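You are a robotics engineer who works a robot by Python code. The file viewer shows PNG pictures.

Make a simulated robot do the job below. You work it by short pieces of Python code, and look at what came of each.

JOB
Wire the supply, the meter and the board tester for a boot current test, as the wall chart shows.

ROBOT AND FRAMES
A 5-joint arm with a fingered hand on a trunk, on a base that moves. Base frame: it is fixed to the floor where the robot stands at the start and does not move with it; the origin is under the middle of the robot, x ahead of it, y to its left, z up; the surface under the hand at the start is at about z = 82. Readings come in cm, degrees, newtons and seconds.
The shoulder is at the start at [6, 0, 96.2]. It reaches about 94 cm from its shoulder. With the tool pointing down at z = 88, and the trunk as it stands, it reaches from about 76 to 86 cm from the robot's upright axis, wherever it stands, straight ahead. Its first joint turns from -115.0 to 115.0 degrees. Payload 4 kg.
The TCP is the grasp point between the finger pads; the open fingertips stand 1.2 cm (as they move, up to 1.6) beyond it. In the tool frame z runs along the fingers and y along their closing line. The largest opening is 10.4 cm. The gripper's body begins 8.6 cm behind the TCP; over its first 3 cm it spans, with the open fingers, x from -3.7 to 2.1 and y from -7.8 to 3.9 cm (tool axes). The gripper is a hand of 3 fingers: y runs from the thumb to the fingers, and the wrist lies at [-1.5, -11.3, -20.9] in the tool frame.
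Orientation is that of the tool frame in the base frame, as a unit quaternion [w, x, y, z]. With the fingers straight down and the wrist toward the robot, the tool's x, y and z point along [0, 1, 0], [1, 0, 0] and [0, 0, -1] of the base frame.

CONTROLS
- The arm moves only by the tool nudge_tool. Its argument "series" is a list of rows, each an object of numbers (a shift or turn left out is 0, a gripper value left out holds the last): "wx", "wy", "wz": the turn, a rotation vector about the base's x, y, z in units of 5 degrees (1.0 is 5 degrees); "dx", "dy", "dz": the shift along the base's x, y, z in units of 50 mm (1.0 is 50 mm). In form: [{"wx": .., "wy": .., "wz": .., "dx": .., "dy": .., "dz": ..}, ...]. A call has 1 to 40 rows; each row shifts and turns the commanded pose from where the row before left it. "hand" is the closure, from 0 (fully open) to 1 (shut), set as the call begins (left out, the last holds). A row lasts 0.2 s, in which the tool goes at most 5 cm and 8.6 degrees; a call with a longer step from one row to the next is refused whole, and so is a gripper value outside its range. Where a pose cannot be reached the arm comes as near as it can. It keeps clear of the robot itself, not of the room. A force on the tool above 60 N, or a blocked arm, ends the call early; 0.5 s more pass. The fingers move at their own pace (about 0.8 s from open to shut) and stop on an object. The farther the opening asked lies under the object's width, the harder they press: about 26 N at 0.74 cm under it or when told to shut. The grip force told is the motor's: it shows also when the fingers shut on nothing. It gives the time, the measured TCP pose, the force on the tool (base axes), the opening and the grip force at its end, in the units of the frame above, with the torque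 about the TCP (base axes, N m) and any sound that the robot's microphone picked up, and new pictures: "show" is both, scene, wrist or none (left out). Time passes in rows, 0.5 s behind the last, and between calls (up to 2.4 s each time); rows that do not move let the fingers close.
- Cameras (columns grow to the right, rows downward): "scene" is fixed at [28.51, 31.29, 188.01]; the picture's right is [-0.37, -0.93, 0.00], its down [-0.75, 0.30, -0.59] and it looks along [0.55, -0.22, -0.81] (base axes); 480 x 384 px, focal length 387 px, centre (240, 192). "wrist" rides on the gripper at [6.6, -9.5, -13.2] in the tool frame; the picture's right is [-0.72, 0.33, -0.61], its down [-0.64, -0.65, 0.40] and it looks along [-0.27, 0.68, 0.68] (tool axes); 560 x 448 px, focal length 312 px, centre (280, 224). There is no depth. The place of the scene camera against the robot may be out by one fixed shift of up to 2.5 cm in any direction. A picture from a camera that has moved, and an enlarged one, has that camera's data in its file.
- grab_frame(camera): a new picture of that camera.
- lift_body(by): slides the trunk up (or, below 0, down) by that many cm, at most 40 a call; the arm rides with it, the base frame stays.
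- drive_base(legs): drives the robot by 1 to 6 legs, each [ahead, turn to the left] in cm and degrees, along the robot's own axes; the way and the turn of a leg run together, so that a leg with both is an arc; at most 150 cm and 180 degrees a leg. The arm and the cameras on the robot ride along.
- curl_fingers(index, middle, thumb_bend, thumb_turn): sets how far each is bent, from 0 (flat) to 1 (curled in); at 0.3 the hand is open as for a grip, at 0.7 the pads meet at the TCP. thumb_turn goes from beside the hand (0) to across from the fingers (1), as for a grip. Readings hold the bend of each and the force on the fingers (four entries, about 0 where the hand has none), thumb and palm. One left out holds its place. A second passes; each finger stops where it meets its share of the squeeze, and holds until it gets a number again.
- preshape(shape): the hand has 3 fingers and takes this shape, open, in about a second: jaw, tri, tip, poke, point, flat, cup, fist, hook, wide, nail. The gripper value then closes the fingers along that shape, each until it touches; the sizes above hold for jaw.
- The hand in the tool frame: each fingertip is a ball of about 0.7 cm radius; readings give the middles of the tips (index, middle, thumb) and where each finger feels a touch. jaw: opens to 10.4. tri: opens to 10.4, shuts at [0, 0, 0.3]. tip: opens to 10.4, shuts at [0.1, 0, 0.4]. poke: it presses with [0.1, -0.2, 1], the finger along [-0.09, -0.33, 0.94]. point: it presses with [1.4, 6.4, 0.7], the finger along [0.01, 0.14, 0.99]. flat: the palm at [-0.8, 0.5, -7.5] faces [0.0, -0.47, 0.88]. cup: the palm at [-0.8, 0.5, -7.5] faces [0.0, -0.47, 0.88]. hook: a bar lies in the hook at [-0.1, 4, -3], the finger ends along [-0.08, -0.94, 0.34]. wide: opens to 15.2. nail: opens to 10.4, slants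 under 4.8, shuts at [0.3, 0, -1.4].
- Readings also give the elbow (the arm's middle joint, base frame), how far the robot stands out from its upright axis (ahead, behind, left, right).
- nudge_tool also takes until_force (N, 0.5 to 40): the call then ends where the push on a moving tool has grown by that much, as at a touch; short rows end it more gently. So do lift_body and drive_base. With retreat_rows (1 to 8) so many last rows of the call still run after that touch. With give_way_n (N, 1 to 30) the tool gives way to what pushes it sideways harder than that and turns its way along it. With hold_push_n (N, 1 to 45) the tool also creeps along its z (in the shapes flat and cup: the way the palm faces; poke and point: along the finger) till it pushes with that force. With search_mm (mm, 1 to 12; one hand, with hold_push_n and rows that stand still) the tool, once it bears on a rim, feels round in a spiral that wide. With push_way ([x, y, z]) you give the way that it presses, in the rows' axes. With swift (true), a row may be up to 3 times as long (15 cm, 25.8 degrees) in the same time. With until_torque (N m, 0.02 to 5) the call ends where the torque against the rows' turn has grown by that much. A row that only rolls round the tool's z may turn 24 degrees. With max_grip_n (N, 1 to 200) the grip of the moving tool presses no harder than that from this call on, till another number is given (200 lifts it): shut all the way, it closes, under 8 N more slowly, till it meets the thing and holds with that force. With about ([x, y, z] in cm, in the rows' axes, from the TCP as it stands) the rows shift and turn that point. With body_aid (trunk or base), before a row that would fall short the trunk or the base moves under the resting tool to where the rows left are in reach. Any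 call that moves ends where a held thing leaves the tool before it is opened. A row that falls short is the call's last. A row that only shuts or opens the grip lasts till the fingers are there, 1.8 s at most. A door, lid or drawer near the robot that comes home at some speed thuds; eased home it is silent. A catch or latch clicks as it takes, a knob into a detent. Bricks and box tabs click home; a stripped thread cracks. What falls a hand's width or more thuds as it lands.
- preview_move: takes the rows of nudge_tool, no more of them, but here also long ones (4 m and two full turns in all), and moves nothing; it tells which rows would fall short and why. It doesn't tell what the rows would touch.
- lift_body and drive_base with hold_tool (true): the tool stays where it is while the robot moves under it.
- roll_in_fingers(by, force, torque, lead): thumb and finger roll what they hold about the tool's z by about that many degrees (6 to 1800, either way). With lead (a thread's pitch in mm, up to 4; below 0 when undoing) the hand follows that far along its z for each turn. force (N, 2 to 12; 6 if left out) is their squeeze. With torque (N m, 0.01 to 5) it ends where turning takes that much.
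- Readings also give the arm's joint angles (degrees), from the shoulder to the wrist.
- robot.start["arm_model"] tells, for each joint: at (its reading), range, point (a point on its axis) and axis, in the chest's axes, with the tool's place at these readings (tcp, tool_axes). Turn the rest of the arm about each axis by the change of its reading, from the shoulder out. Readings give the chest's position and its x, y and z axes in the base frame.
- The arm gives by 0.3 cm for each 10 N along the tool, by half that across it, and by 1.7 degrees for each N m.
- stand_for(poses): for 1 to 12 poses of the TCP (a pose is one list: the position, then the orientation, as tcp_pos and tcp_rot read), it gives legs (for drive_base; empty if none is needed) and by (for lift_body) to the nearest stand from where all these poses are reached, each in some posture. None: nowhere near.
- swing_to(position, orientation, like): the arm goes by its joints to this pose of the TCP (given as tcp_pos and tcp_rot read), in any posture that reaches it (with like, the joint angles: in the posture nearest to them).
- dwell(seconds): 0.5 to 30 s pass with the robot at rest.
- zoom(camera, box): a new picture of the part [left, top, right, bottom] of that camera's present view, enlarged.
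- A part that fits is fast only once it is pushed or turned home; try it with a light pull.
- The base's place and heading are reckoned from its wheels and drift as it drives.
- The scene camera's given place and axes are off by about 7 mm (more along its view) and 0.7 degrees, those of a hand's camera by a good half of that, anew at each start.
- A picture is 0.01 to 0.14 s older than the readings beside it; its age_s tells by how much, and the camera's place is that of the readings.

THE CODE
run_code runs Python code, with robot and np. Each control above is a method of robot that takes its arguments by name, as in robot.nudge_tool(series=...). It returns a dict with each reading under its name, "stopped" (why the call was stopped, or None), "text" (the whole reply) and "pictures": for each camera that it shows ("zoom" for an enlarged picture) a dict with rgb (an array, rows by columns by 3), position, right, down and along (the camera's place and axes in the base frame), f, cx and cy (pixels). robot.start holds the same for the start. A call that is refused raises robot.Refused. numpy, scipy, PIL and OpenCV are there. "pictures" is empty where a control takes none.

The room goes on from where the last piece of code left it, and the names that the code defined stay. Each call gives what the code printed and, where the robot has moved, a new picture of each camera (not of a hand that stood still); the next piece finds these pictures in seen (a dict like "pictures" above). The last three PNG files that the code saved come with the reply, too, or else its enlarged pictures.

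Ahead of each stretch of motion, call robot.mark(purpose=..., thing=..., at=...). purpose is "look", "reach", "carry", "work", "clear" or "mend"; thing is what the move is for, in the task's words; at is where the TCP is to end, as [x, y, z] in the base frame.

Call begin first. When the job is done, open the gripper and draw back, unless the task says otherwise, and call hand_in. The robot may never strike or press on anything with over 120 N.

Request:
begin()

```text
The code runs in /workdir/runs/start0.
time_s: 0.0
tcp_pos: [68.4, 1.1, 120.21]
tcp_rot: [0.001, 0.708, 0.706, -0.002]
wrist_force: [-0.5, 0.0, -0.6]
ft_torque: [-0.03, 0.03, 0.04]
gripper_width: 10.37
grip_force: 0.0
shape: jaw
bend: [0.3, 0.3, 0.3, 0.97]
finger forces: [0.0, 0.0, 0.0, 0.0, 0.1, 0.1]
fingertips: [[0.65, 5.74, 0.29], [-1.08, 5.92, 0.43], [-0.1, -5.93, 0.16]]
joint angles: [0.4, 29.0, 0.0, 38.3, 0.0, 75.7, -0.3]
elbow: [25.84, -0.19, 123.94]
trunk travel left (down, up): [-47.5, 51.5]
robot x, y, heading: [0.01, 0.44, 0.2]
stands out: [76.0, 28.6, 32.6, 32.6]
chest position: [-0.01, 0.02, 96.18]
chest axes: [[1.0, 0.0, 0.0], [0.0, 1.0, -0.0001], [0.0, 0.0001, 1.0]]
at 0 s; pictures: scene, wrist
```

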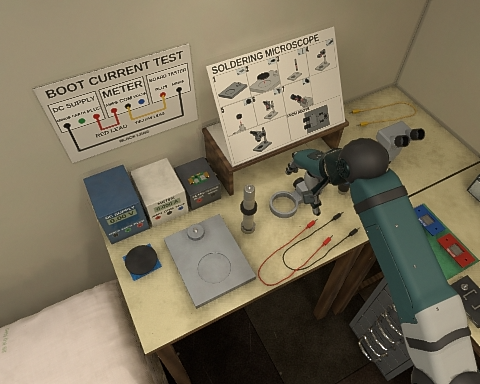

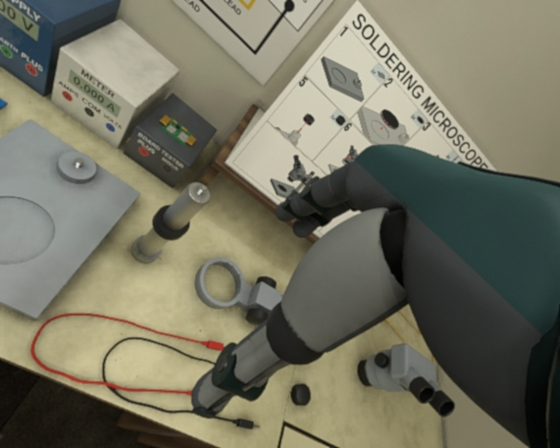

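```python
print(robot.start.keys())
print(robot.start["arm_model"])
for k,v in robot.start["pictures"].items():
    print(k,{a:b for a,b in v.items() if a!='rgb'})
z=robot.zoom(camera="scene",box=[25,35,205,179])
z2=robot.zoom(camera="scene",box=[75,145,235,273])
z3=robot.zoom(camera="scene",box=[245,195,375,299])
print(z['text'])
```

```text
dict_keys(['stopped', 'text', 'time_s', 'tcp_pos', 'tcp_rot', 'wrist_force', 'ft_torque', 'gripper_width', 'grip_force', 'shape', 'bend', 'finger forces', 'fingertips', 'joint angles', 'elbow', 'trunk travel left (down, up)', 'robot x, y, heading', 'stands out', 'chest position', 'chest axes', 'pictures', 'arm_model'])
{'at': [0.39, 29.02, 0.0, 38.26, 0.0, 75.72, -0.32], 'range': [[-112.0, 112.0], [-18.0, 155.0], [0.0, 0.0], [2.0, 147.0], [0.0, 0.0], [-115.0, 115.0], [-172.0, 172.0]], 'point': [[6.0, -0.01, -9.99], [6.0, -0.01, 0.01], [10.93, -0.04, 8.91], [25.73, -0.14, 27.87], [34.75, -0.21, 35.7], [56.99, -0.36, 45.02], [61.2, -0.39, 39.43]], 'axis': [[0.0, 0.0001, -1.0], [0.0068, 1.0, 0.0001], [0.0, 0.0, 0.0], [0.0068, 1.0, 0.0001], [0.0, 0.0, 0.0], [0.0068, 1.0, 0.0001], [0.6019, -0.004, -0.7986]], 'slides': [False, False, False, False, False, False, False], 'tcp': [68.34, 1.06, 24.09], 'tool_axes': [[0.0024, 1.0, -0.0033], [1.0, -0.0024, 0.0001], [0.0001, -0.0033, -1.0]]}
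scene {'position': array([ 28.51,  31.29, 188.01]), 'right': array([-0.3738, -0.9275,  0.    ]), 'down': array([-0.7472,  0.3011, -0.5925]), 'along': array([ 0.5495, -0.2214, -0.8056]), 'f': 387.1, 'cx': 240.0, 'cy': 192.0, 'age_s': 0.065}
wrist {'position': array([ 58.94,   7.64, 133.52]), 'right': array([ 0.324 , -0.7187,  0.6152]), 'down': array([-0.6547, -0.6398, -0.4027]), 'along': array([ 0.683 , -0.2723, -0.6778]), 'f': 312.3, 'cx': 280.0, 'cy': 224.0, 'age_s': 0.027}
2.67 times; it has an f, cx and cy of its own
at 0 s; pictures: 002_zoom.png, 003_zoom.png, 004_zoom.png
```

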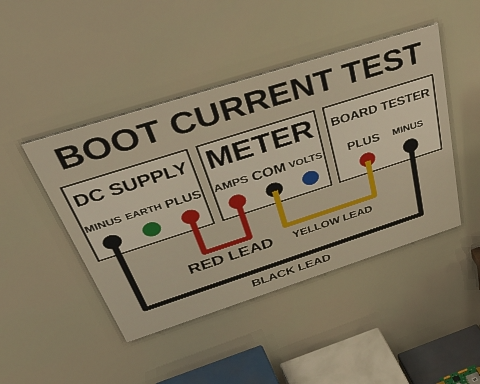

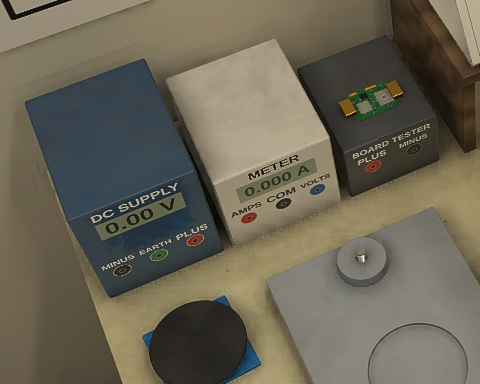

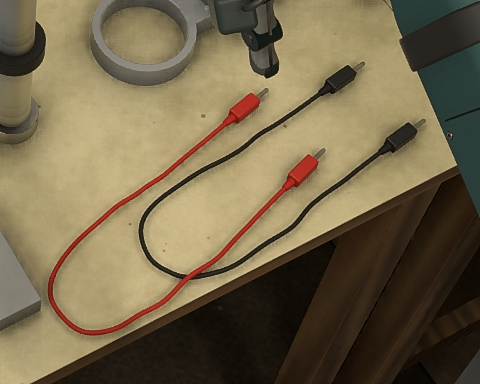

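```python
z4=robot.zoom(camera="scene",box=[340,80,440,160])
z5=robot.zoom(camera="scene",box=[240,80,480,272])
z6=robot.zoom(camera="scene",box=[0,192,240,384])
```

```text
at 0 s; pictures: 005_zoom.png, 006_zoom.png, 007_zoom.png
```

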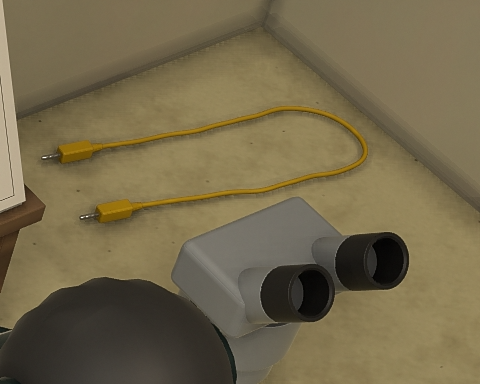

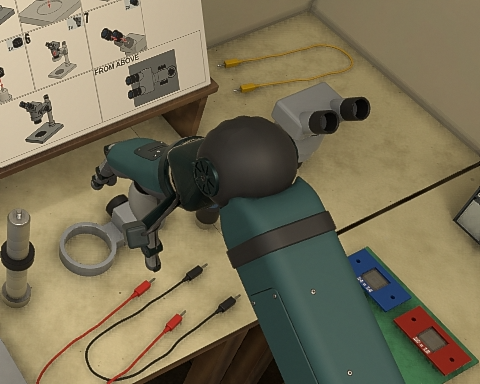

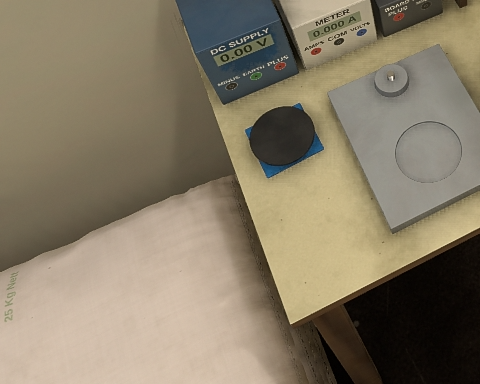

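```python
w1=robot.zoom(camera="wrist",box=[0,0,240,192])
w2=robot.zoom(camera="wrist",box=[160,310,330,446])
w3=robot.zoom(camera="wrist",box=[330,250,560,434])
```

```text
at 0 s; pictures: 008_zoom.png, 009_zoom.png, 010_zoom.png
```

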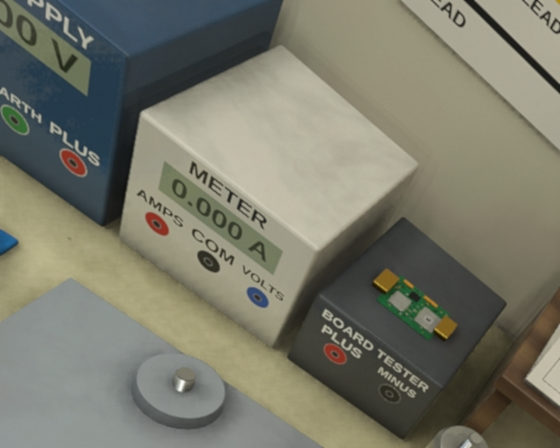

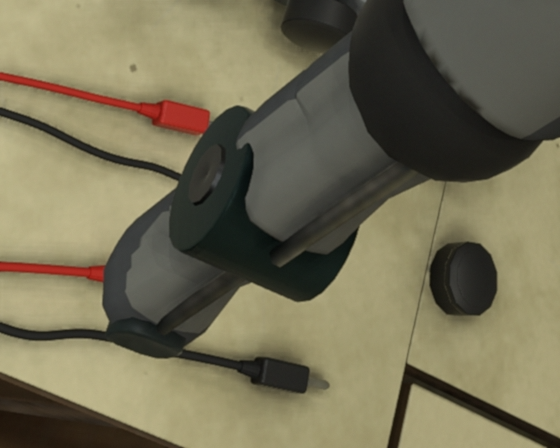

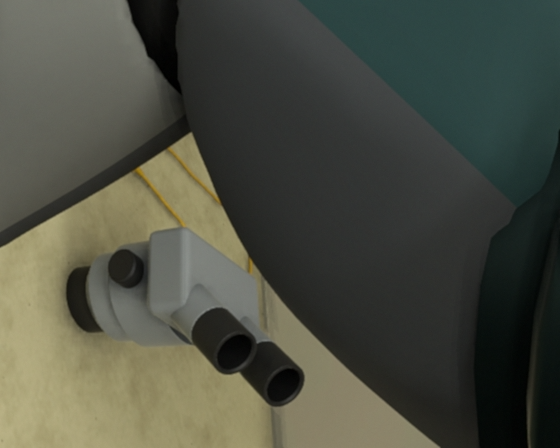

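```python
import numpy as np, cv2
from PIL import Image
np.set_printoptions(precision=2,suppress=True,linewidth=150)
def P(r): return list(r['pictures'].values())[0]
def ray(p,u,v):
    d=np.array(p['along'])+np.array(p['right'])*(u-p['cx'])/p['f']+np.array(p['down'])*(v-p['cy'])/p['f']
    return np.array(p['position'],float),d/np.linalg.norm(d)
def onz(p,u,v,z=82):
    o,d=ray(p,u,v); return o+d*(z-o[2])/d[2]
def proj(p,X):
    X=np.array(X,float)-p['position']; a=X@p['along']
    return np.stack([p['cx']+p['f']*(X@p['right'])/a,p['cy']+p['f']*(X@p['down'])/a],-1)
def tri(*obs):
    A=np.zeros((3,3));b=np.zeros(3);rs=[ray(*o) for o in obs]
    for o,d in rs:
        M=np.eye(3)-np.outer(d,d);A+=M;b+=M@o
    X=np.linalg.solve(A,b)
    return X,np.array([np.linalg.norm(np.cross(X-o,d)) for o,d in rs])
S=robot.start['pictures']['scene'];W=robot.start['pictures']['wrist']
Z2,Z3,Z4,Z5,Z6=P(z2),P(z3),P(z4),P(z5),P(z6);W1,W2,W3=P(w1),P(w2),P(w3)
print({k:v for k,v in Z2.items() if k!='rgb'})
for n,a,b in [('earth',(159,255),(14,119)),('plus',(195,240),(73,162)),('amps',(249,217),(156,223)),('com',(283,203),(208,261)),('volts',(317,189),(258,297)),('tplus',(373,166),(335,354)),('tminus',(414,149),(389,393)),('bolt',(361,252),(184,375)),('meterFL',(208,196),(142,113)),('meterFR',(325,151),(316,249)),('meterBR',(275,40),(417,163)),('meterBL',(166,79),(281,45)),('meter bot R',(341,203),(277,343)),('plate corner',(267,279),(72,281))]:
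    print(n,*tri((Z2,*a),(W1,*b)))
print('blk near',*tri((Z3,401,135),(W2,281,374)))
print('red far',*tri((Z3,245,106),(W2,184,117)))
print('pole top',*tri((S,249,187),(W,198,192)))
print('pole base',onz(S,248,228),onz(W,146,253))
print('eyepiece',*tri((Z4,311,293),(W3,233,352)),*tri((Z4,385,259),(W3,283,385)))
for n,p,uv in [('tableFL',S,(146,353)),('table edge',Z3,(455,168)),('table edge',Z3,(0,391)),('corner back',Z4,(268,28)),('back edge',Z4,(20,120)),('right edge',Z4,(480,208)),('y1 tip',Z4,(41,157)),('y1 back',Z4,(92,149)),('y2 tip',Z4,(80,217)),('y2 back',Z4,(131,208)),('yloop',Z4,(366,152)),
  ('r1 tip',Z3,(268,89)),('r1 back',Z3,(234,114)),('r2 tip',Z3,(324,150)),('r2 back',Z3,(292,180)),('b1 tip',Z3,(364,63)),('b1 back',Z3,(330,85)),('b2 tip',Z3,(425,120)),('b2 back',Z3,(389,144)),('rloop',Z3,(50,290)),('bloop',Z3,(141,235)),('seam',Z5,(340,234)),('seam',Z5,(480,163))]:
    print(n,onz(p,*uv,82.5))
```

```text
{'position': array([ 28.51,  31.29, 188.01]), 'right': array([-0.37, -0.93,  0.  ]), 'down': array([-0.75,  0.3 , -0.59]), 'along': array([ 0.55, -0.22, -0.81]), 'f': 1161.2, 'cx': 495.0, 'cy': 141.0, 'age_s': 0.065}
earth [94.65 40.18 88.49] [0.99 0.99]
plus [94.97 36.49 88.56] [1. 1.]
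amps [95.31 30.85 88.86] [1.07 1.07]
com [95.72 27.23 88.79] [1.07 1.07]
volts [96.07 23.57 88.8 ] [1.06 1.06]
tplus [96.52 17.43 88.95] [1.11 1.11]
tminus [96.81 12.86 89.18] [1.13 1.13]
bolt [86.37 21.67 90.48] [0.94 0.94]
meterFL [96.02 33.88 94.44] [0.47 0.47]
meterFR [96.72 21.93 94.79] [0.46 0.46]
meterBR [111.78  23.06  94.94] [1.13 1.13]
meterBL [110.55  34.77  95.12] [1.15 1.15]
meter bot R [96.15 21.38 85.46] [0.72 0.72]
plate corner [88.9  30.91 87.07] [0.98 0.98]
blk near [ 69.63 -20.56  88.63] [1.16 1.16]
red far [ 70.1   -4.55 103.53] [0.52 0.52]
pole top [ 83.88   6.51 105.55] [1.34 1.34]
pole base [86.68  5.11 82.  ] [84.36  6.41 82.  ]
eyepiece [ 89.03 -51.09  96.36] [0.88 0.88] [ 89.25 -57.03  97.05] [0.95 0.95]
tableFL [61.56 44.23 82.5 ]
table edge [ 68.33 -27.58  82.5 ]
table edge [64.8  15.15 82.5 ]
corner back [127.6  -79.85  82.5 ]
back edge [125.3  -53.23  82.5 ]
right edge [102.15 -82.29  82.5 ]
y1 tip [120.68 -52.47  82.5 ]
y1 back [119.94 -56.92  82.5 ]
y2 tip [113.38 -51.65  82.5 ]
y2 back [112.73 -56.04  82.5 ]
yloop [111.1  -77.86  82.5 ]
r1 tip [ 81.1  -16.82  82.5 ]
r1 back [ 79.95 -12.87  82.5 ]
r2 tip [ 73.95 -18.26  82.5 ]
r2 back [ 72.44 -14.34  82.5 ]
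b1 tip [ 80.33 -25.99  82.5 ]
b1 back [ 79.44 -22.04  82.5 ]
b2 tip [ 73.29 -27.8   82.5 ]
b2 back [ 72.4  -23.68  82.5 ]
rloop [70.94  8.34 82.5 ]
bloop [72.58 -0.45 82.5 ]
seam [ 77.25 -49.78  82.5 ]
seam [ 80.87 -82.75  82.5 ]
at 0 s; pictures: none, as the robot has not moved
```

```python
from scipy.spatial.transform import Rotation as Rot
def q2R(q): return Rot.from_quat([q[1],q[2],q[3],q[0]]).as_matrix()
def R2q(R):
    q=Rot.from_matrix(R).as_quat(); return [q[3],q[0],q[1],q[2]]
st=robot.start
R0=q2R(st['tcp_rot']);p0=np.array(st['tcp_pos'])
tips=np.array(st['fingertips'])@R0.T+p0
print(tips)
zz=robot.zoom(camera="scene",box=[280,140,380,220]);ZZ=P(zz)
print(proj(ZZ,tips),proj(W,tips))
for n,p,uv in [('r far',W2,(184,117)),('blk near',W2,(281,374)),('r2 back',W2,(104,273)),('rloop',W,(33,350)),('bloop',W,(103,370)),('seam corner',W2,(408,368)),('edge',W,(0,359)),('edge',W2,(190,447)),('meter botR',W1,(277,343))]:
    print(n,onz(p,*uv,82.5))
def save(p,name,scale=1,marks=None):
    im=np.ascontiguousarray(p['rgb']).copy()
    if scale!=1: im=cv2.resize(im,None,fx=scale,fy=scale,interpolation=cv2.INTER_CUBIC)
    if marks is not None:
        for m in np.atleast_2d(proj(p,np.array(marks))):
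            cv2.drawMarker(im,(int(round(m[0]*scale)),int(round(m[1]*scale))),(0,255,255),cv2.MARKER_CROSS,8,1)
    Image.fromarray(im).save(name)
save(ZZ,'a.png',2,tips);save(W,'b.png',2,tips);save(S,'c.png',2.5)
```

```text
[[ 74.14   1.73 119.91]
 [ 74.32   0.   119.78]
 [ 62.47   1.02 120.06]]
[[ 30.53 192.76]
 [ 61.9  180.91]
 [164.85 383.46]] [[291.74 213.82]
 [308.76 229.06]
 [224.34 396.04]]
r far [ 78.15 -12.2   82.5 ]
blk near [ 70.57 -22.93  82.5 ]
r2 back [ 70.26 -12.14  82.5 ]
rloop [65.19  9.1  82.5 ]
bloop [67.06  0.75 82.5 ]
seam corner [ 73.97 -30.2   82.5 ]
edge [62.92 11.11 82.5 ]
edge [ 66.16 -19.74  82.5 ]
meter botR [97.49 22.25 82.5 ]
at 0 s; pictures: a.png, b.png, c.png
```

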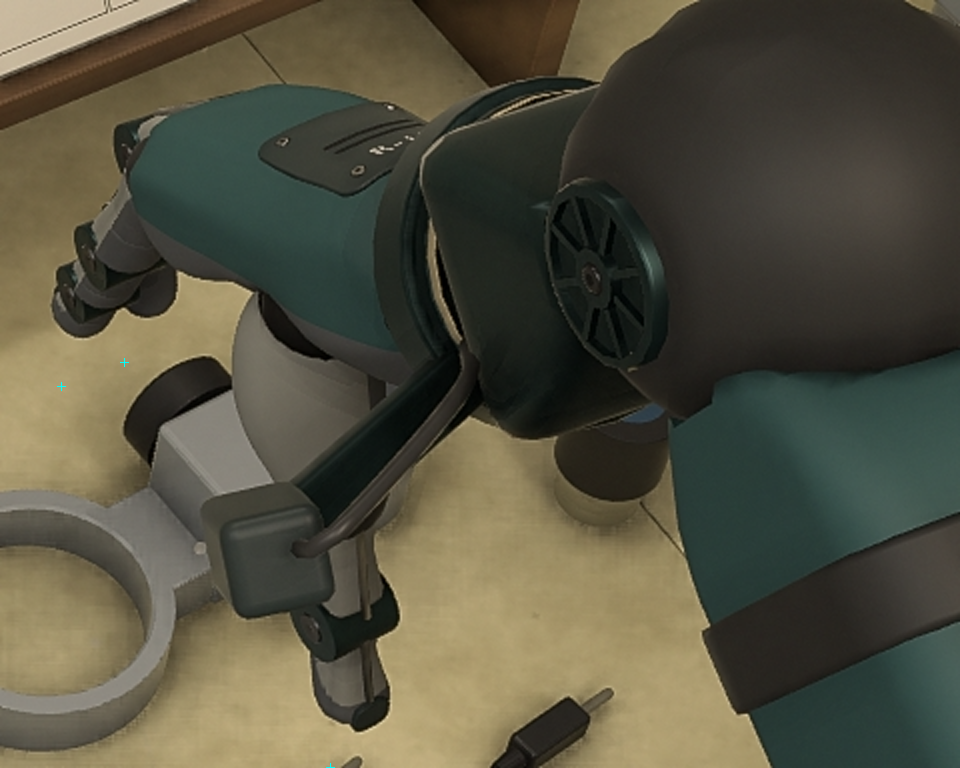

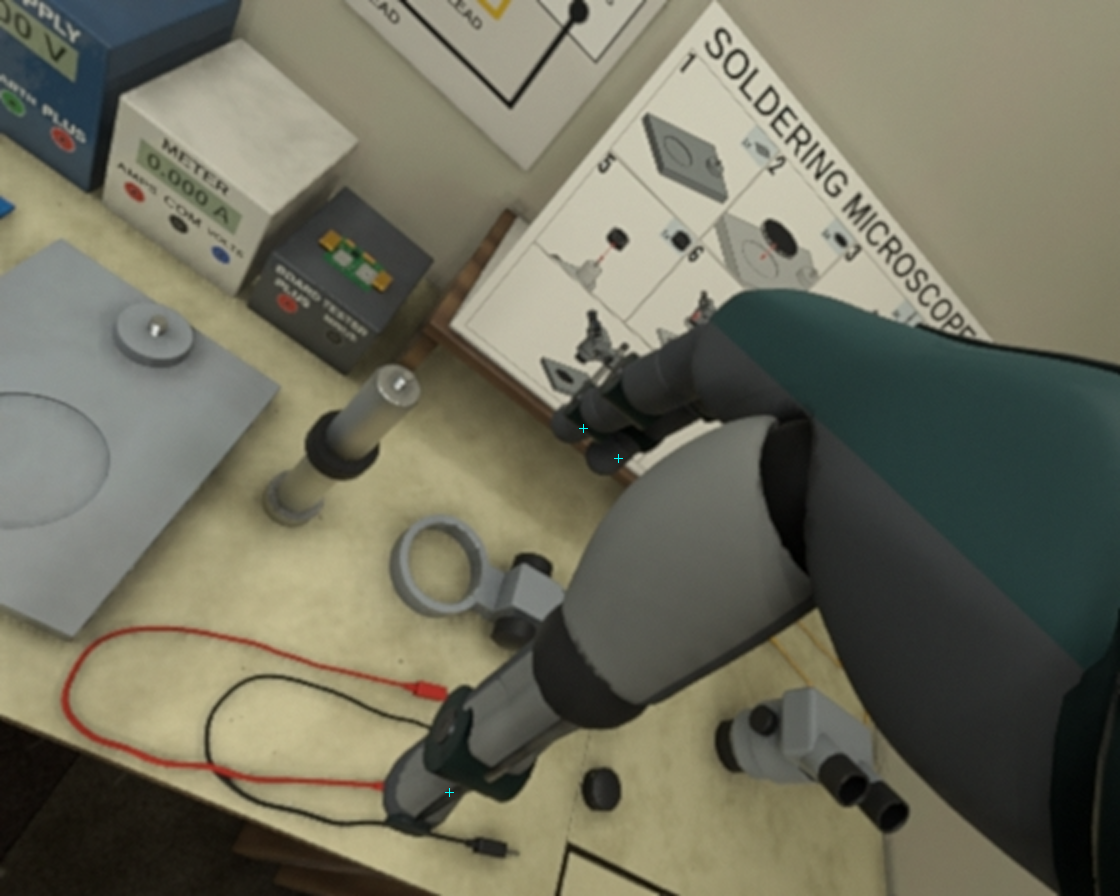

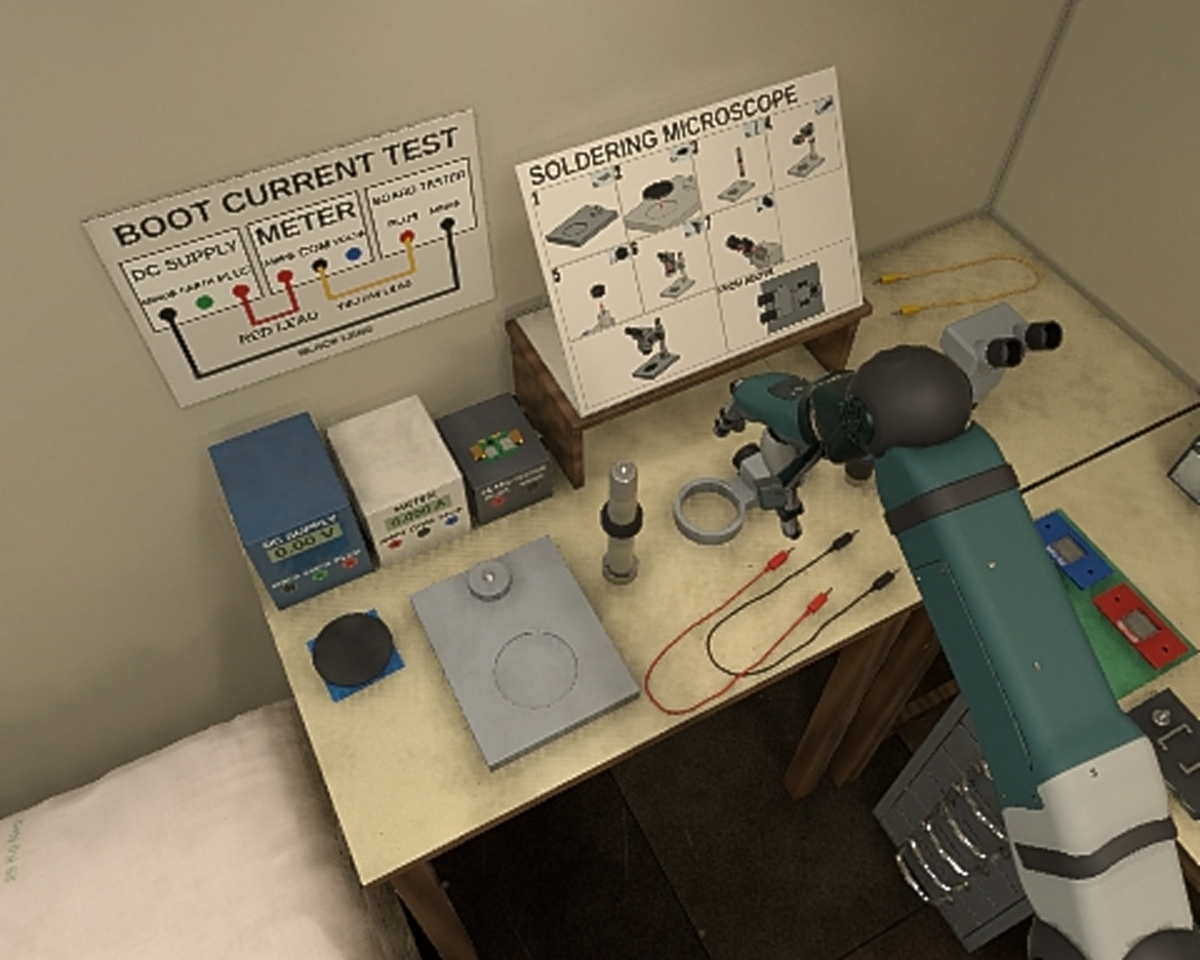

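```python
from scipy.optimize import least_squares
def adj_scene(p,x):
    Rm=Rot.from_rotvec(np.radians(x[3:6])).as_matrix()
    q=dict(p);q['position']=np.array(p['position'])+x[:3]
    for k in('right','down','along'): q[k]=Rm@np.array(p[k])
    return q
def adj_wrist(p,x):
    # x: shift and rotation in the camera's own axes
    C=np.stack([p['right'],p['down'],p['along']],1)
    C2=C@Rot.from_rotvec(np.radians(x[3:6])).as_matrix()
    q=dict(p);q['position']=np.array(p['position'])+C@x[:3]
    q['right'],q['down'],q['along']=C2[:,0],C2[:,1],C2[:,2]
    return q
shared=[((Z2,159,255),(W1,14,119),None),((Z2,195,240),(W1,73,162),None),((Z2,249,217),(W1,156,223),None),((Z2,283,203),(W1,208,261),None),((Z2,317,189),(W1,258,297),None),((Z2,373,166),(W1,335,354),None),((Z2,414,149),(W1,389,393),None),((Z2,361,252),(W1,184,375),None),((Z2,275,40),(W1,417,163),None),((Z2,166,79),(W1,281,45),None),((Z2,267,279),(W1,72,281),None),
((Z3,401,135),(W2,281,374),82.8),((Z3,245,106),(W2,184,117),82.8),((Z4,311,293),(W3,233,352),None),((Z4,385,259),(W3,283,385),None),((S,624/2.5,470/2.5),(W,199,192),None),((S,517/2.5,166/2.5),(W,358,1.5),None),((S,586/2.5,414/2.5),(W,225.5,163),None),((S,447/2.5,224/2.5),(W,289.5,5),None),((S,639/2.5,689/2.5),(W,35,317),None),((S,549/2.5,536/2.5),(W,139,194),None)]
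tipS=np.array([[80,309],[152,292],[350,698]])/2;tipW=np.array([[570,424],[605,457],[414,797]])/2
def res(x):
    r=[]
    for a,b,z in shared:
        pa=adj_scene(a[0],x[:6]);pb=adj_wrist(b[0],x[6:])
        X,e=tri((pa,*a[1:]),(pb,*b[1:]))
        oa,da=ray(pa,*a[1:]);ob,db=ray(pb,*b[1:]);n=np.cross(da,db);n/=np.linalg.norm(n)
        r.append((oa-ob)@n/0.2)
        if z: r.append((X[2]-z)/0.5)
    r+=list(((proj(adj_scene(ZZ,x[:6]),tips)-tipS)/3).ravel())
    r+=list(((proj(adj_wrist(W,x[6:]),tips)-tipW)/np.array([[2.5],[2.5],[5]])).ravel())
    r+=list(x[:3]/1.6)+list(x[3:6]/0.5)+list(x[6:9]/0.3)+list(x[9:]/0.35)
    return np.array(r)
sol=least_squares(res,np.zeros(12),loss='soft_l1');xs,xw=sol.x[:6],sol.x[6:]
print(xs,xw,res(sol.x))
for a,b,z in shared:
    print(a[1:],*tri((adj_scene(a[0],xs),*a[1:]),(adj_wrist(b[0],xw),*b[1:])))
for n,p,uv in [('tableFL',S,(146,353)),('table edge',Z3,(455,168)),('table edge',Z3,(0,391)),('corner back',Z4,(268,28)),('back edge',Z4,(20,120)),('right edge',Z4,(480,208)),('y1 tip',Z4,(41,157)),('y1 back',Z4,(92,149)),('y2 tip',Z4,(80,217)),('y2 back',Z4,(131,208)),('yloop',Z4,(366,152)),
  ('r1 tip',Z3,(268,89)),('r1 back',Z3,(234,114)),('r2 tip',Z3,(324,150)),('r2 back',Z3,(292,180)),('b1 tip',Z3,(364,63)),('b1 back',Z3,(330,85)),('b2 tip',Z3,(425,120)),('b2 back',Z3,(389,144)),('rloop',Z3,(50,290)),('bloop',Z3,(141,235)),('seam',Z5,(340,234)),('seam',Z5,(480,163)),('pole',S,(248,228))]:
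    print(n,onz(adj_scene(p,xs),*uv,82.5))
```

```text
[-0.44  0.75 -0.93  0.07  0.36 -0.02] [ 0.48  0.07  0.23  0.1  -0.   -0.11] [-0.18 -0.22  0.24  0.07 -0.2  -0.08 -0.1  -0.12 -0.46  0.04  0.35 -0.47  0.55 -0.01 -0.39  0.17 -0.27  0.53  0.18  2.37 -0.22  0.03  0.14  0.26
  0.85 -1.27 -0.22  0.45 -0.78 -0.12  0.46 -0.16  0.05  0.9  -0.13 -0.27  0.47 -0.58  0.14  0.72 -0.05  1.61  0.25  0.76  0.28 -0.   -0.32]
(159, 255) [95.24 41.02 86.48] [0.02 0.02]
(195, 240) [95.63 37.27 86.45] [0.02 0.02]
(249, 217) [96.11 31.53 86.6 ] [0.02 0.02]
(283, 203) [96.6  27.83 86.43] [0.01 0.01]
(317, 189) [97.03 24.07 86.37] [0.02 0.02]
(373, 166) [97.59 17.75 86.39] [0.01 0.01]
(414, 149) [97.89 13.04 86.63] [0.01 0.01]
(361, 252) [87.69 22.25 87.04] [0.01 0.01]
(275, 40) [111.33  23.31  94.35] [0.05 0.05]
(166, 79) [110.48  35.15  94.18] [0. 0.]
(267, 279) [89.87 31.74 84.2 ] [0.04 0.04]
(401, 135) [ 70.86 -23.19  83.08] [0.05 0.05]
(245, 106) [ 78.51 -12.66  82.61] [0. 0.]
(311, 293) [ 86.09 -46.5   99.4 ] [0.02 0.02]
(385, 259) [ 86.62 -52.61  99.62] [0.03 0.03]
(249.6, 188.0) [ 84.42   6.43 103.61] [0.05 0.05]
(206.8, 66.4) [112.42   7.46 123.42] [0.02 0.02]
(234.4, 165.6) [96.97  6.02 98.58] [0.24 0.24]
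(178.8, 89.6) [116.64  15.03 114.87] [0.02 0.02]
(255.6, 275.6) [68.13 11.01 84.94] [0. 0.]
(219.6, 214.4) [91.31 13.3  84.61] [0.01 0.01]
tableFL [60.12 44.97 82.5 ]
table edge [ 66.74 -26.02  82.5 ]
table edge [63.3 16.2 82.5]
corner back [124.89 -77.24  82.5 ]
back edge [122.68 -51.08  82.5 ]
right edge [ 99.95 -79.79  82.5 ]
y1 tip [118.16 -50.35  82.5 ]
y1 back [117.42 -54.74  82.5 ]
y2 tip [111.   -49.58  82.5 ]
y2 back [110.36 -53.91  82.5 ]
yloop [108.73 -75.38  82.5 ]
r1 tip [ 79.33 -15.36  82.5 ]
r1 back [ 78.21 -11.47  82.5 ]
r2 tip [ 72.29 -16.8   82.5 ]
r2 back [ 70.8  -12.93  82.5 ]
b1 tip [ 78.56 -24.41  82.5 ]
b1 back [ 77.69 -20.51  82.5 ]
b2 tip [ 71.63 -26.22  82.5 ]
b2 back [ 70.75 -22.15  82.5 ]
rloop [69.35  9.47 82.5 ]
bloop [70.96  0.79 82.5 ]
seam [ 75.51 -47.89  82.5 ]
seam [ 79.04 -80.38  82.5 ]
pole [84.58  6.42 82.5 ]
at 0 s; pictures: none, as the robot has not moved
```

```python
a=robot.zoom(camera="scene",box=[300,240,480,384]);A1=P(a)
b=robot.zoom(camera="scene",box=[360,160,480,256]);A2=P(b)
c=robot.zoom(camera="scene",box=[140,240,320,384]);A3=P(c)
save(A1,'a.png',2);save(A2,'b.png',2)
im=(255*(A3['rgb']/255.)**0.5).astype(np.uint8);Image.fromarray(cv2.resize(im,None,fx=2,fy=2)).save('c.png')
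```

```text
at 0 s; pictures: a.png, b.png, c.png
```

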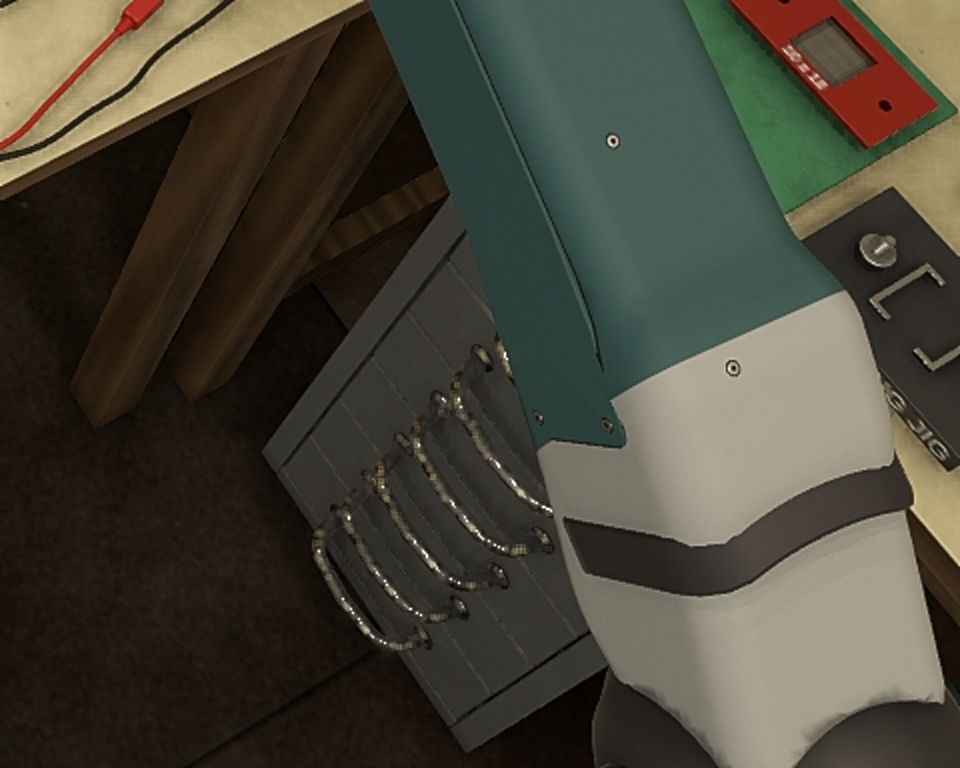

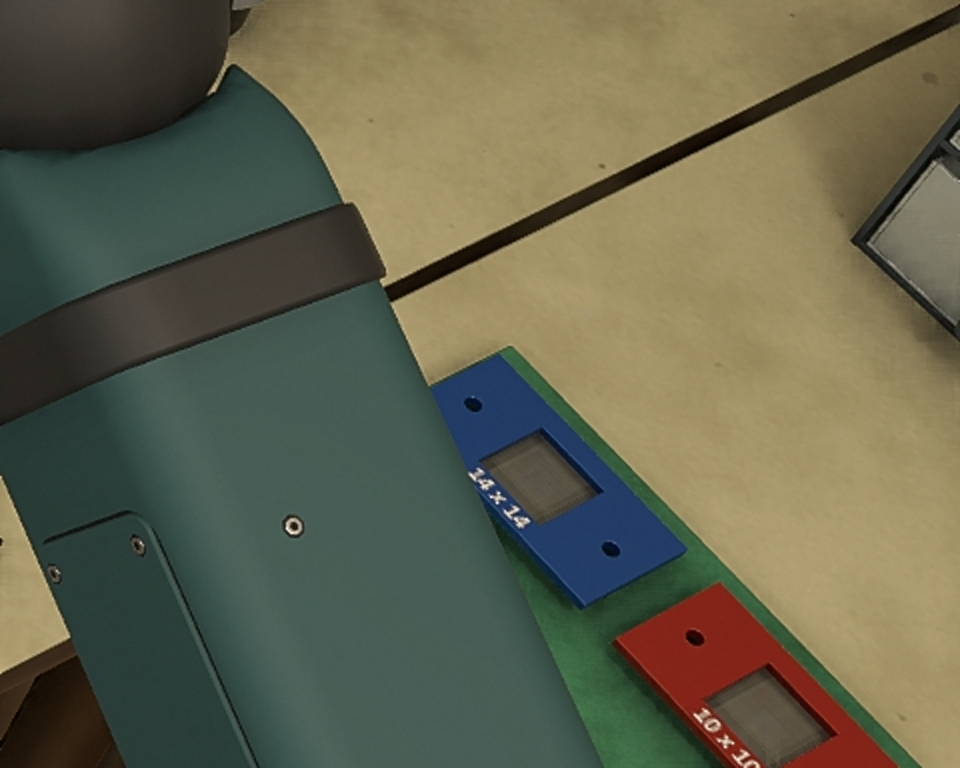

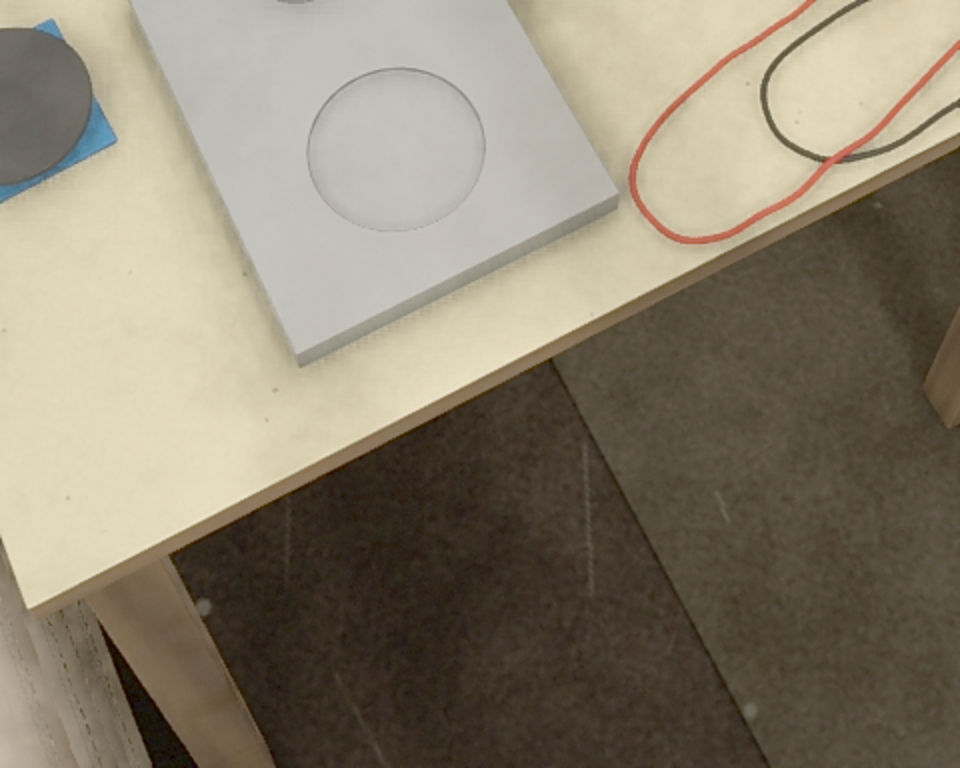

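```python
a1=adj_scene(A1,xs);a3=adj_scene(A3,xs);s=adj_scene(S,xs)
for n,p,uv,z in [('leg1',a1,(98,428),0),('leg1b',a1,(72,392),0),('leg2',a1,(193,402),0),('drawer foot a',a1,(263,453),0),('drawer foot b',a1,(468,751),0),('side edge',a1,(910,505),82),('side edge',a1,(960,568),82),('handle low',a1,(322,570),8),('handle low',a1,(375,640),8),('plate FL',a3,(298,354),84.3),('plate FR',a3,(619,197),84.3),('plate FL bot',a3,(300,366),82),('plate FR bot',a3,(618,208),82),('table FL',a3,(28,608),82)]:
    print(n,onz(p,uv[0]/2,uv[1]/2,z))
for n,uv,z in [('disc',(353,648),84),('blue1',(307,642),82.5),('blue2',(377,610),82.5),('blue3',(404,668),82.5),('blue4',(336,701),82.5),('ring',(708,507),84),('stand foot',(582,487),82),('stand foot R',(850,368),82),('stand top L',(582,424),98),('stand top R',(871,305),98),('stand back L',(507,322),98),('knob',(858,470),83),('sup FL',(279,607),82),('sup FR',(374,568),82),('tester FL',(477,525),82),('tester FR',(552,495),82),('sack',(290,697),60)]:
    print(n,onz(s,uv[0]/2.5,uv[1]/2.5,z))
w=adj_wrist(W,xw)
print('micro base',onz(w,365,373,82),'knob',onz(w,300,394,84))
def ortho(p,z,x0,x1,y0,y1,res=0.15):
    X,Y=np.meshgrid(np.arange(x1,x0,-res),np.arange(y1,y0,-res),indexing='ij')
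    pts=np.stack([X,Y,np.full_like(X,z)],-1);uv=proj(p,pts.reshape(-1,3)).reshape(X.shape+(2,)).astype(np.float32)
    im=cv2.remap(np.ascontiguousarray(p['rgb']),uv[...,0]-0.5,uv[...,1]-0.5,cv2.INTER_CUBIC)
    return im
def grid(im,x0,x1,y0,y1,res,step=10):
    im=im.copy()
    for x in np.arange(np.ceil(x0/step)*step,x1,step):
        r=int(round((x1-x)/res));cv2.line(im,(0,r),(12,r),(255,255,0),1);cv2.putText(im,'%g'%x,(14,r+4),0,0.4,(255,255,0),1)
        for y in np.arange(np.ceil(y0/step)*step,y1,step):
            cv2.drawMarker(im,(int(round((y1-y)/res)),r),(0,255,255),cv2.MARKER_CROSS,5,1)
    for y in np.arange(np.ceil(y0/step)*step,y1,step):
        c=int(round((y1-y)/res));cv2.putText(im,'%g'%y,(c-10,12),0,0.4,(255,255,0),1)
    return im
Image.fromarray(grid(ortho(s,82,20,135,-90,60,0.13),20,135,-90,60,0.13)).save('a.png')
Image.fromarray(grid(ortho(w,82,55,135,-90,60,0.13),55,135,-90,60,0.13)).save('b.png')
```

```text
leg1 [ 69.05 -25.42   0.  ]
leg1b [ 72.82 -24.8    0.  ]
leg2 [ 67.9  -34.57   0.  ]
drawer foot a [ 61.54 -38.06   0.  ]
drawer foot b [ 34.1  -40.92   0.  ]
side edge [ 32.65 -35.79  82.  ]
side edge [ 29.35 -35.96  82.  ]
handle low [ 49.96 -34.53   8.  ]
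handle low [ 43.65 -35.57   8.  ]
plate FL [66.25 29.37 84.3 ]
plate FR [67.96 10.92 84.3 ]
plate FL bot [66.47 29.41 82.  ]
plate FR bot [68.29 10.75 82.  ]
table FL [60.1  45.27 82.  ]
disc [85.69 39.79 84.  ]
blue1 [89.34 44.8  82.5 ]
blue2 [90.42 36.   82.5 ]
blue3 [81.77 34.97 82.5 ]
blue4 [80.7  43.27 82.5 ]
ring [88.21 -7.37 84.  ]
stand foot [98.58  6.06 82.  ]
stand foot R [103.88 -38.17  82.  ]
stand top L [96.4   6.67 98.  ]
stand top R [101.   -35.76  98.  ]
stand back L [115.82   9.47  98.  ]
knob [ 86.71 -29.01  83.  ]
sup FL [95.61 47.05 82.  ]
sup FR [96.68 34.89 82.  ]
tester FL [98.02 20.9  82.  ]
tester FR [98.85 10.23 82.  ]
sack [95.01 51.51 60.  ]
micro base [ 93.14 -49.68  82.  ] knob [ 79.45 -31.42  84.  ]
at 0 s; pictures: a.png, b.png
```

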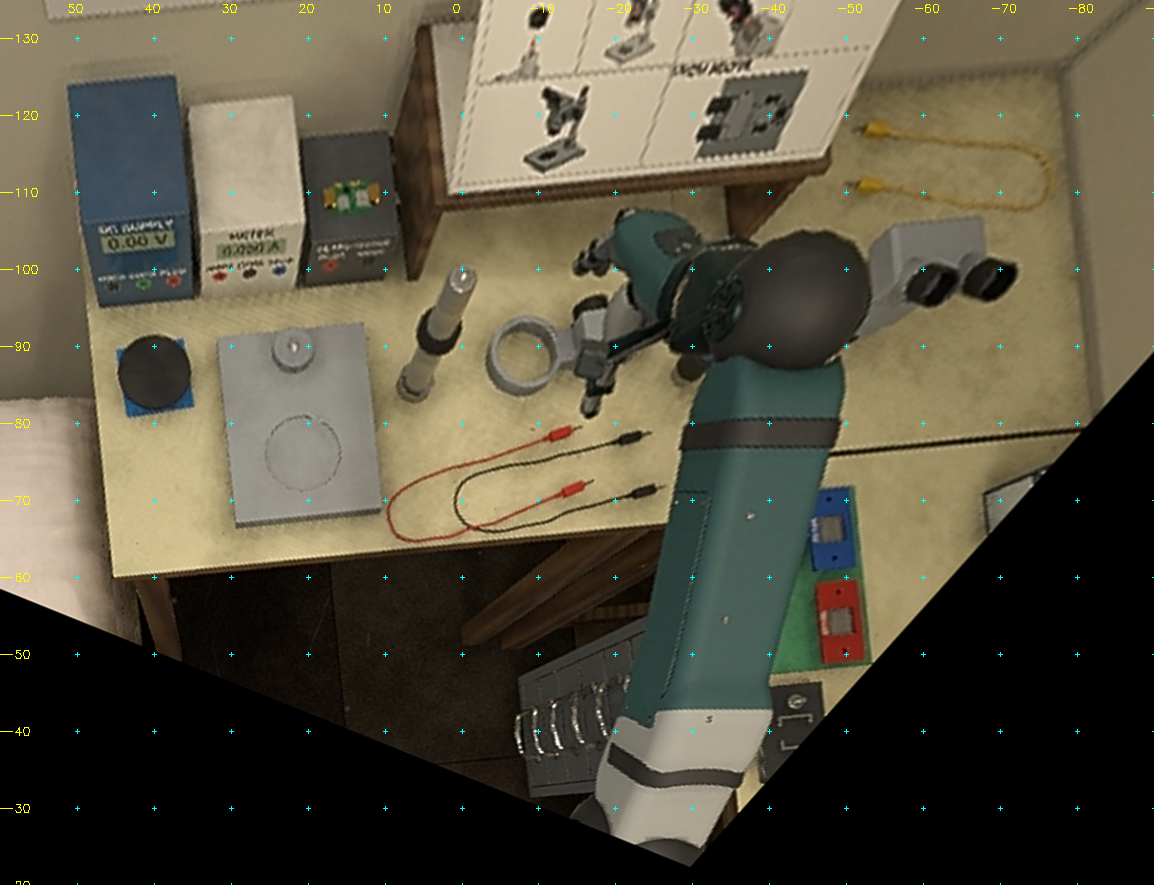

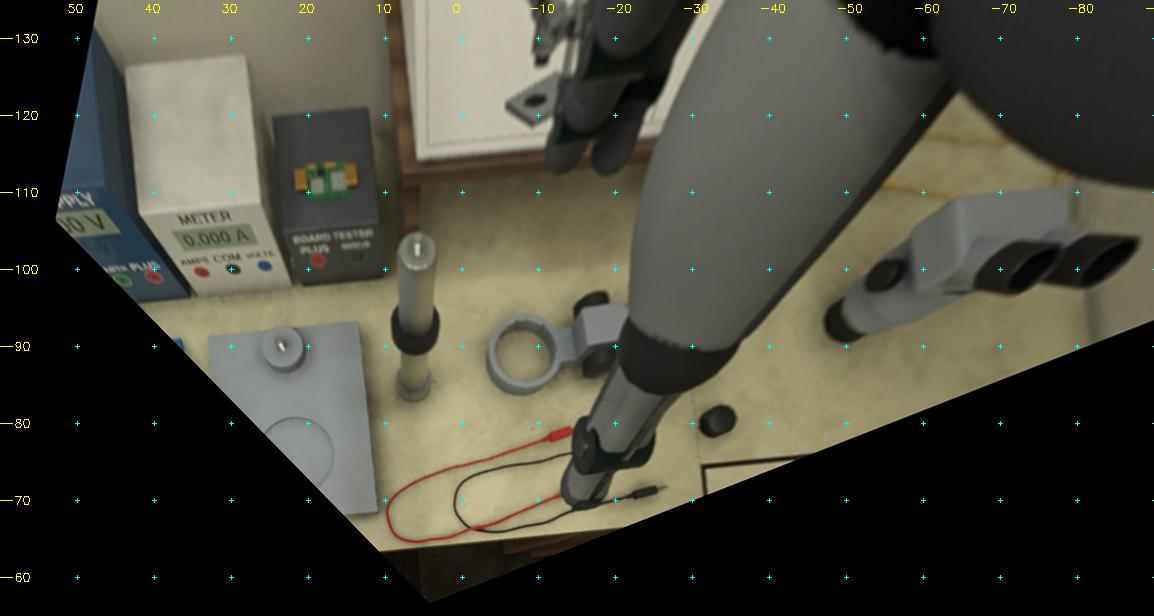

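```python
ZP=P(robot.zoom(camera="scene",box=[290,195,370,259]))
ZS=P(robot.zoom(camera="scene",box=[105,190,185,254]))
ZT=P(robot.zoom(camera="scene",box=[160,165,240,229]))
ZY=P(robot.zoom(camera="scene",box=[345,95,425,159]))
ZW=P(robot.zoom(camera="wrist",box=[185,335,275,435]))
save(ZP,'a.png',2.5);save(ZS,'b.png',2.5);save(ZY,'c.png',2.5)
print(ZP['f'],ZP['rgb'].shape)
```

```text
2322.4 (384, 480, 3)
at 0 s; pictures: a.png, b.png, c.png
```

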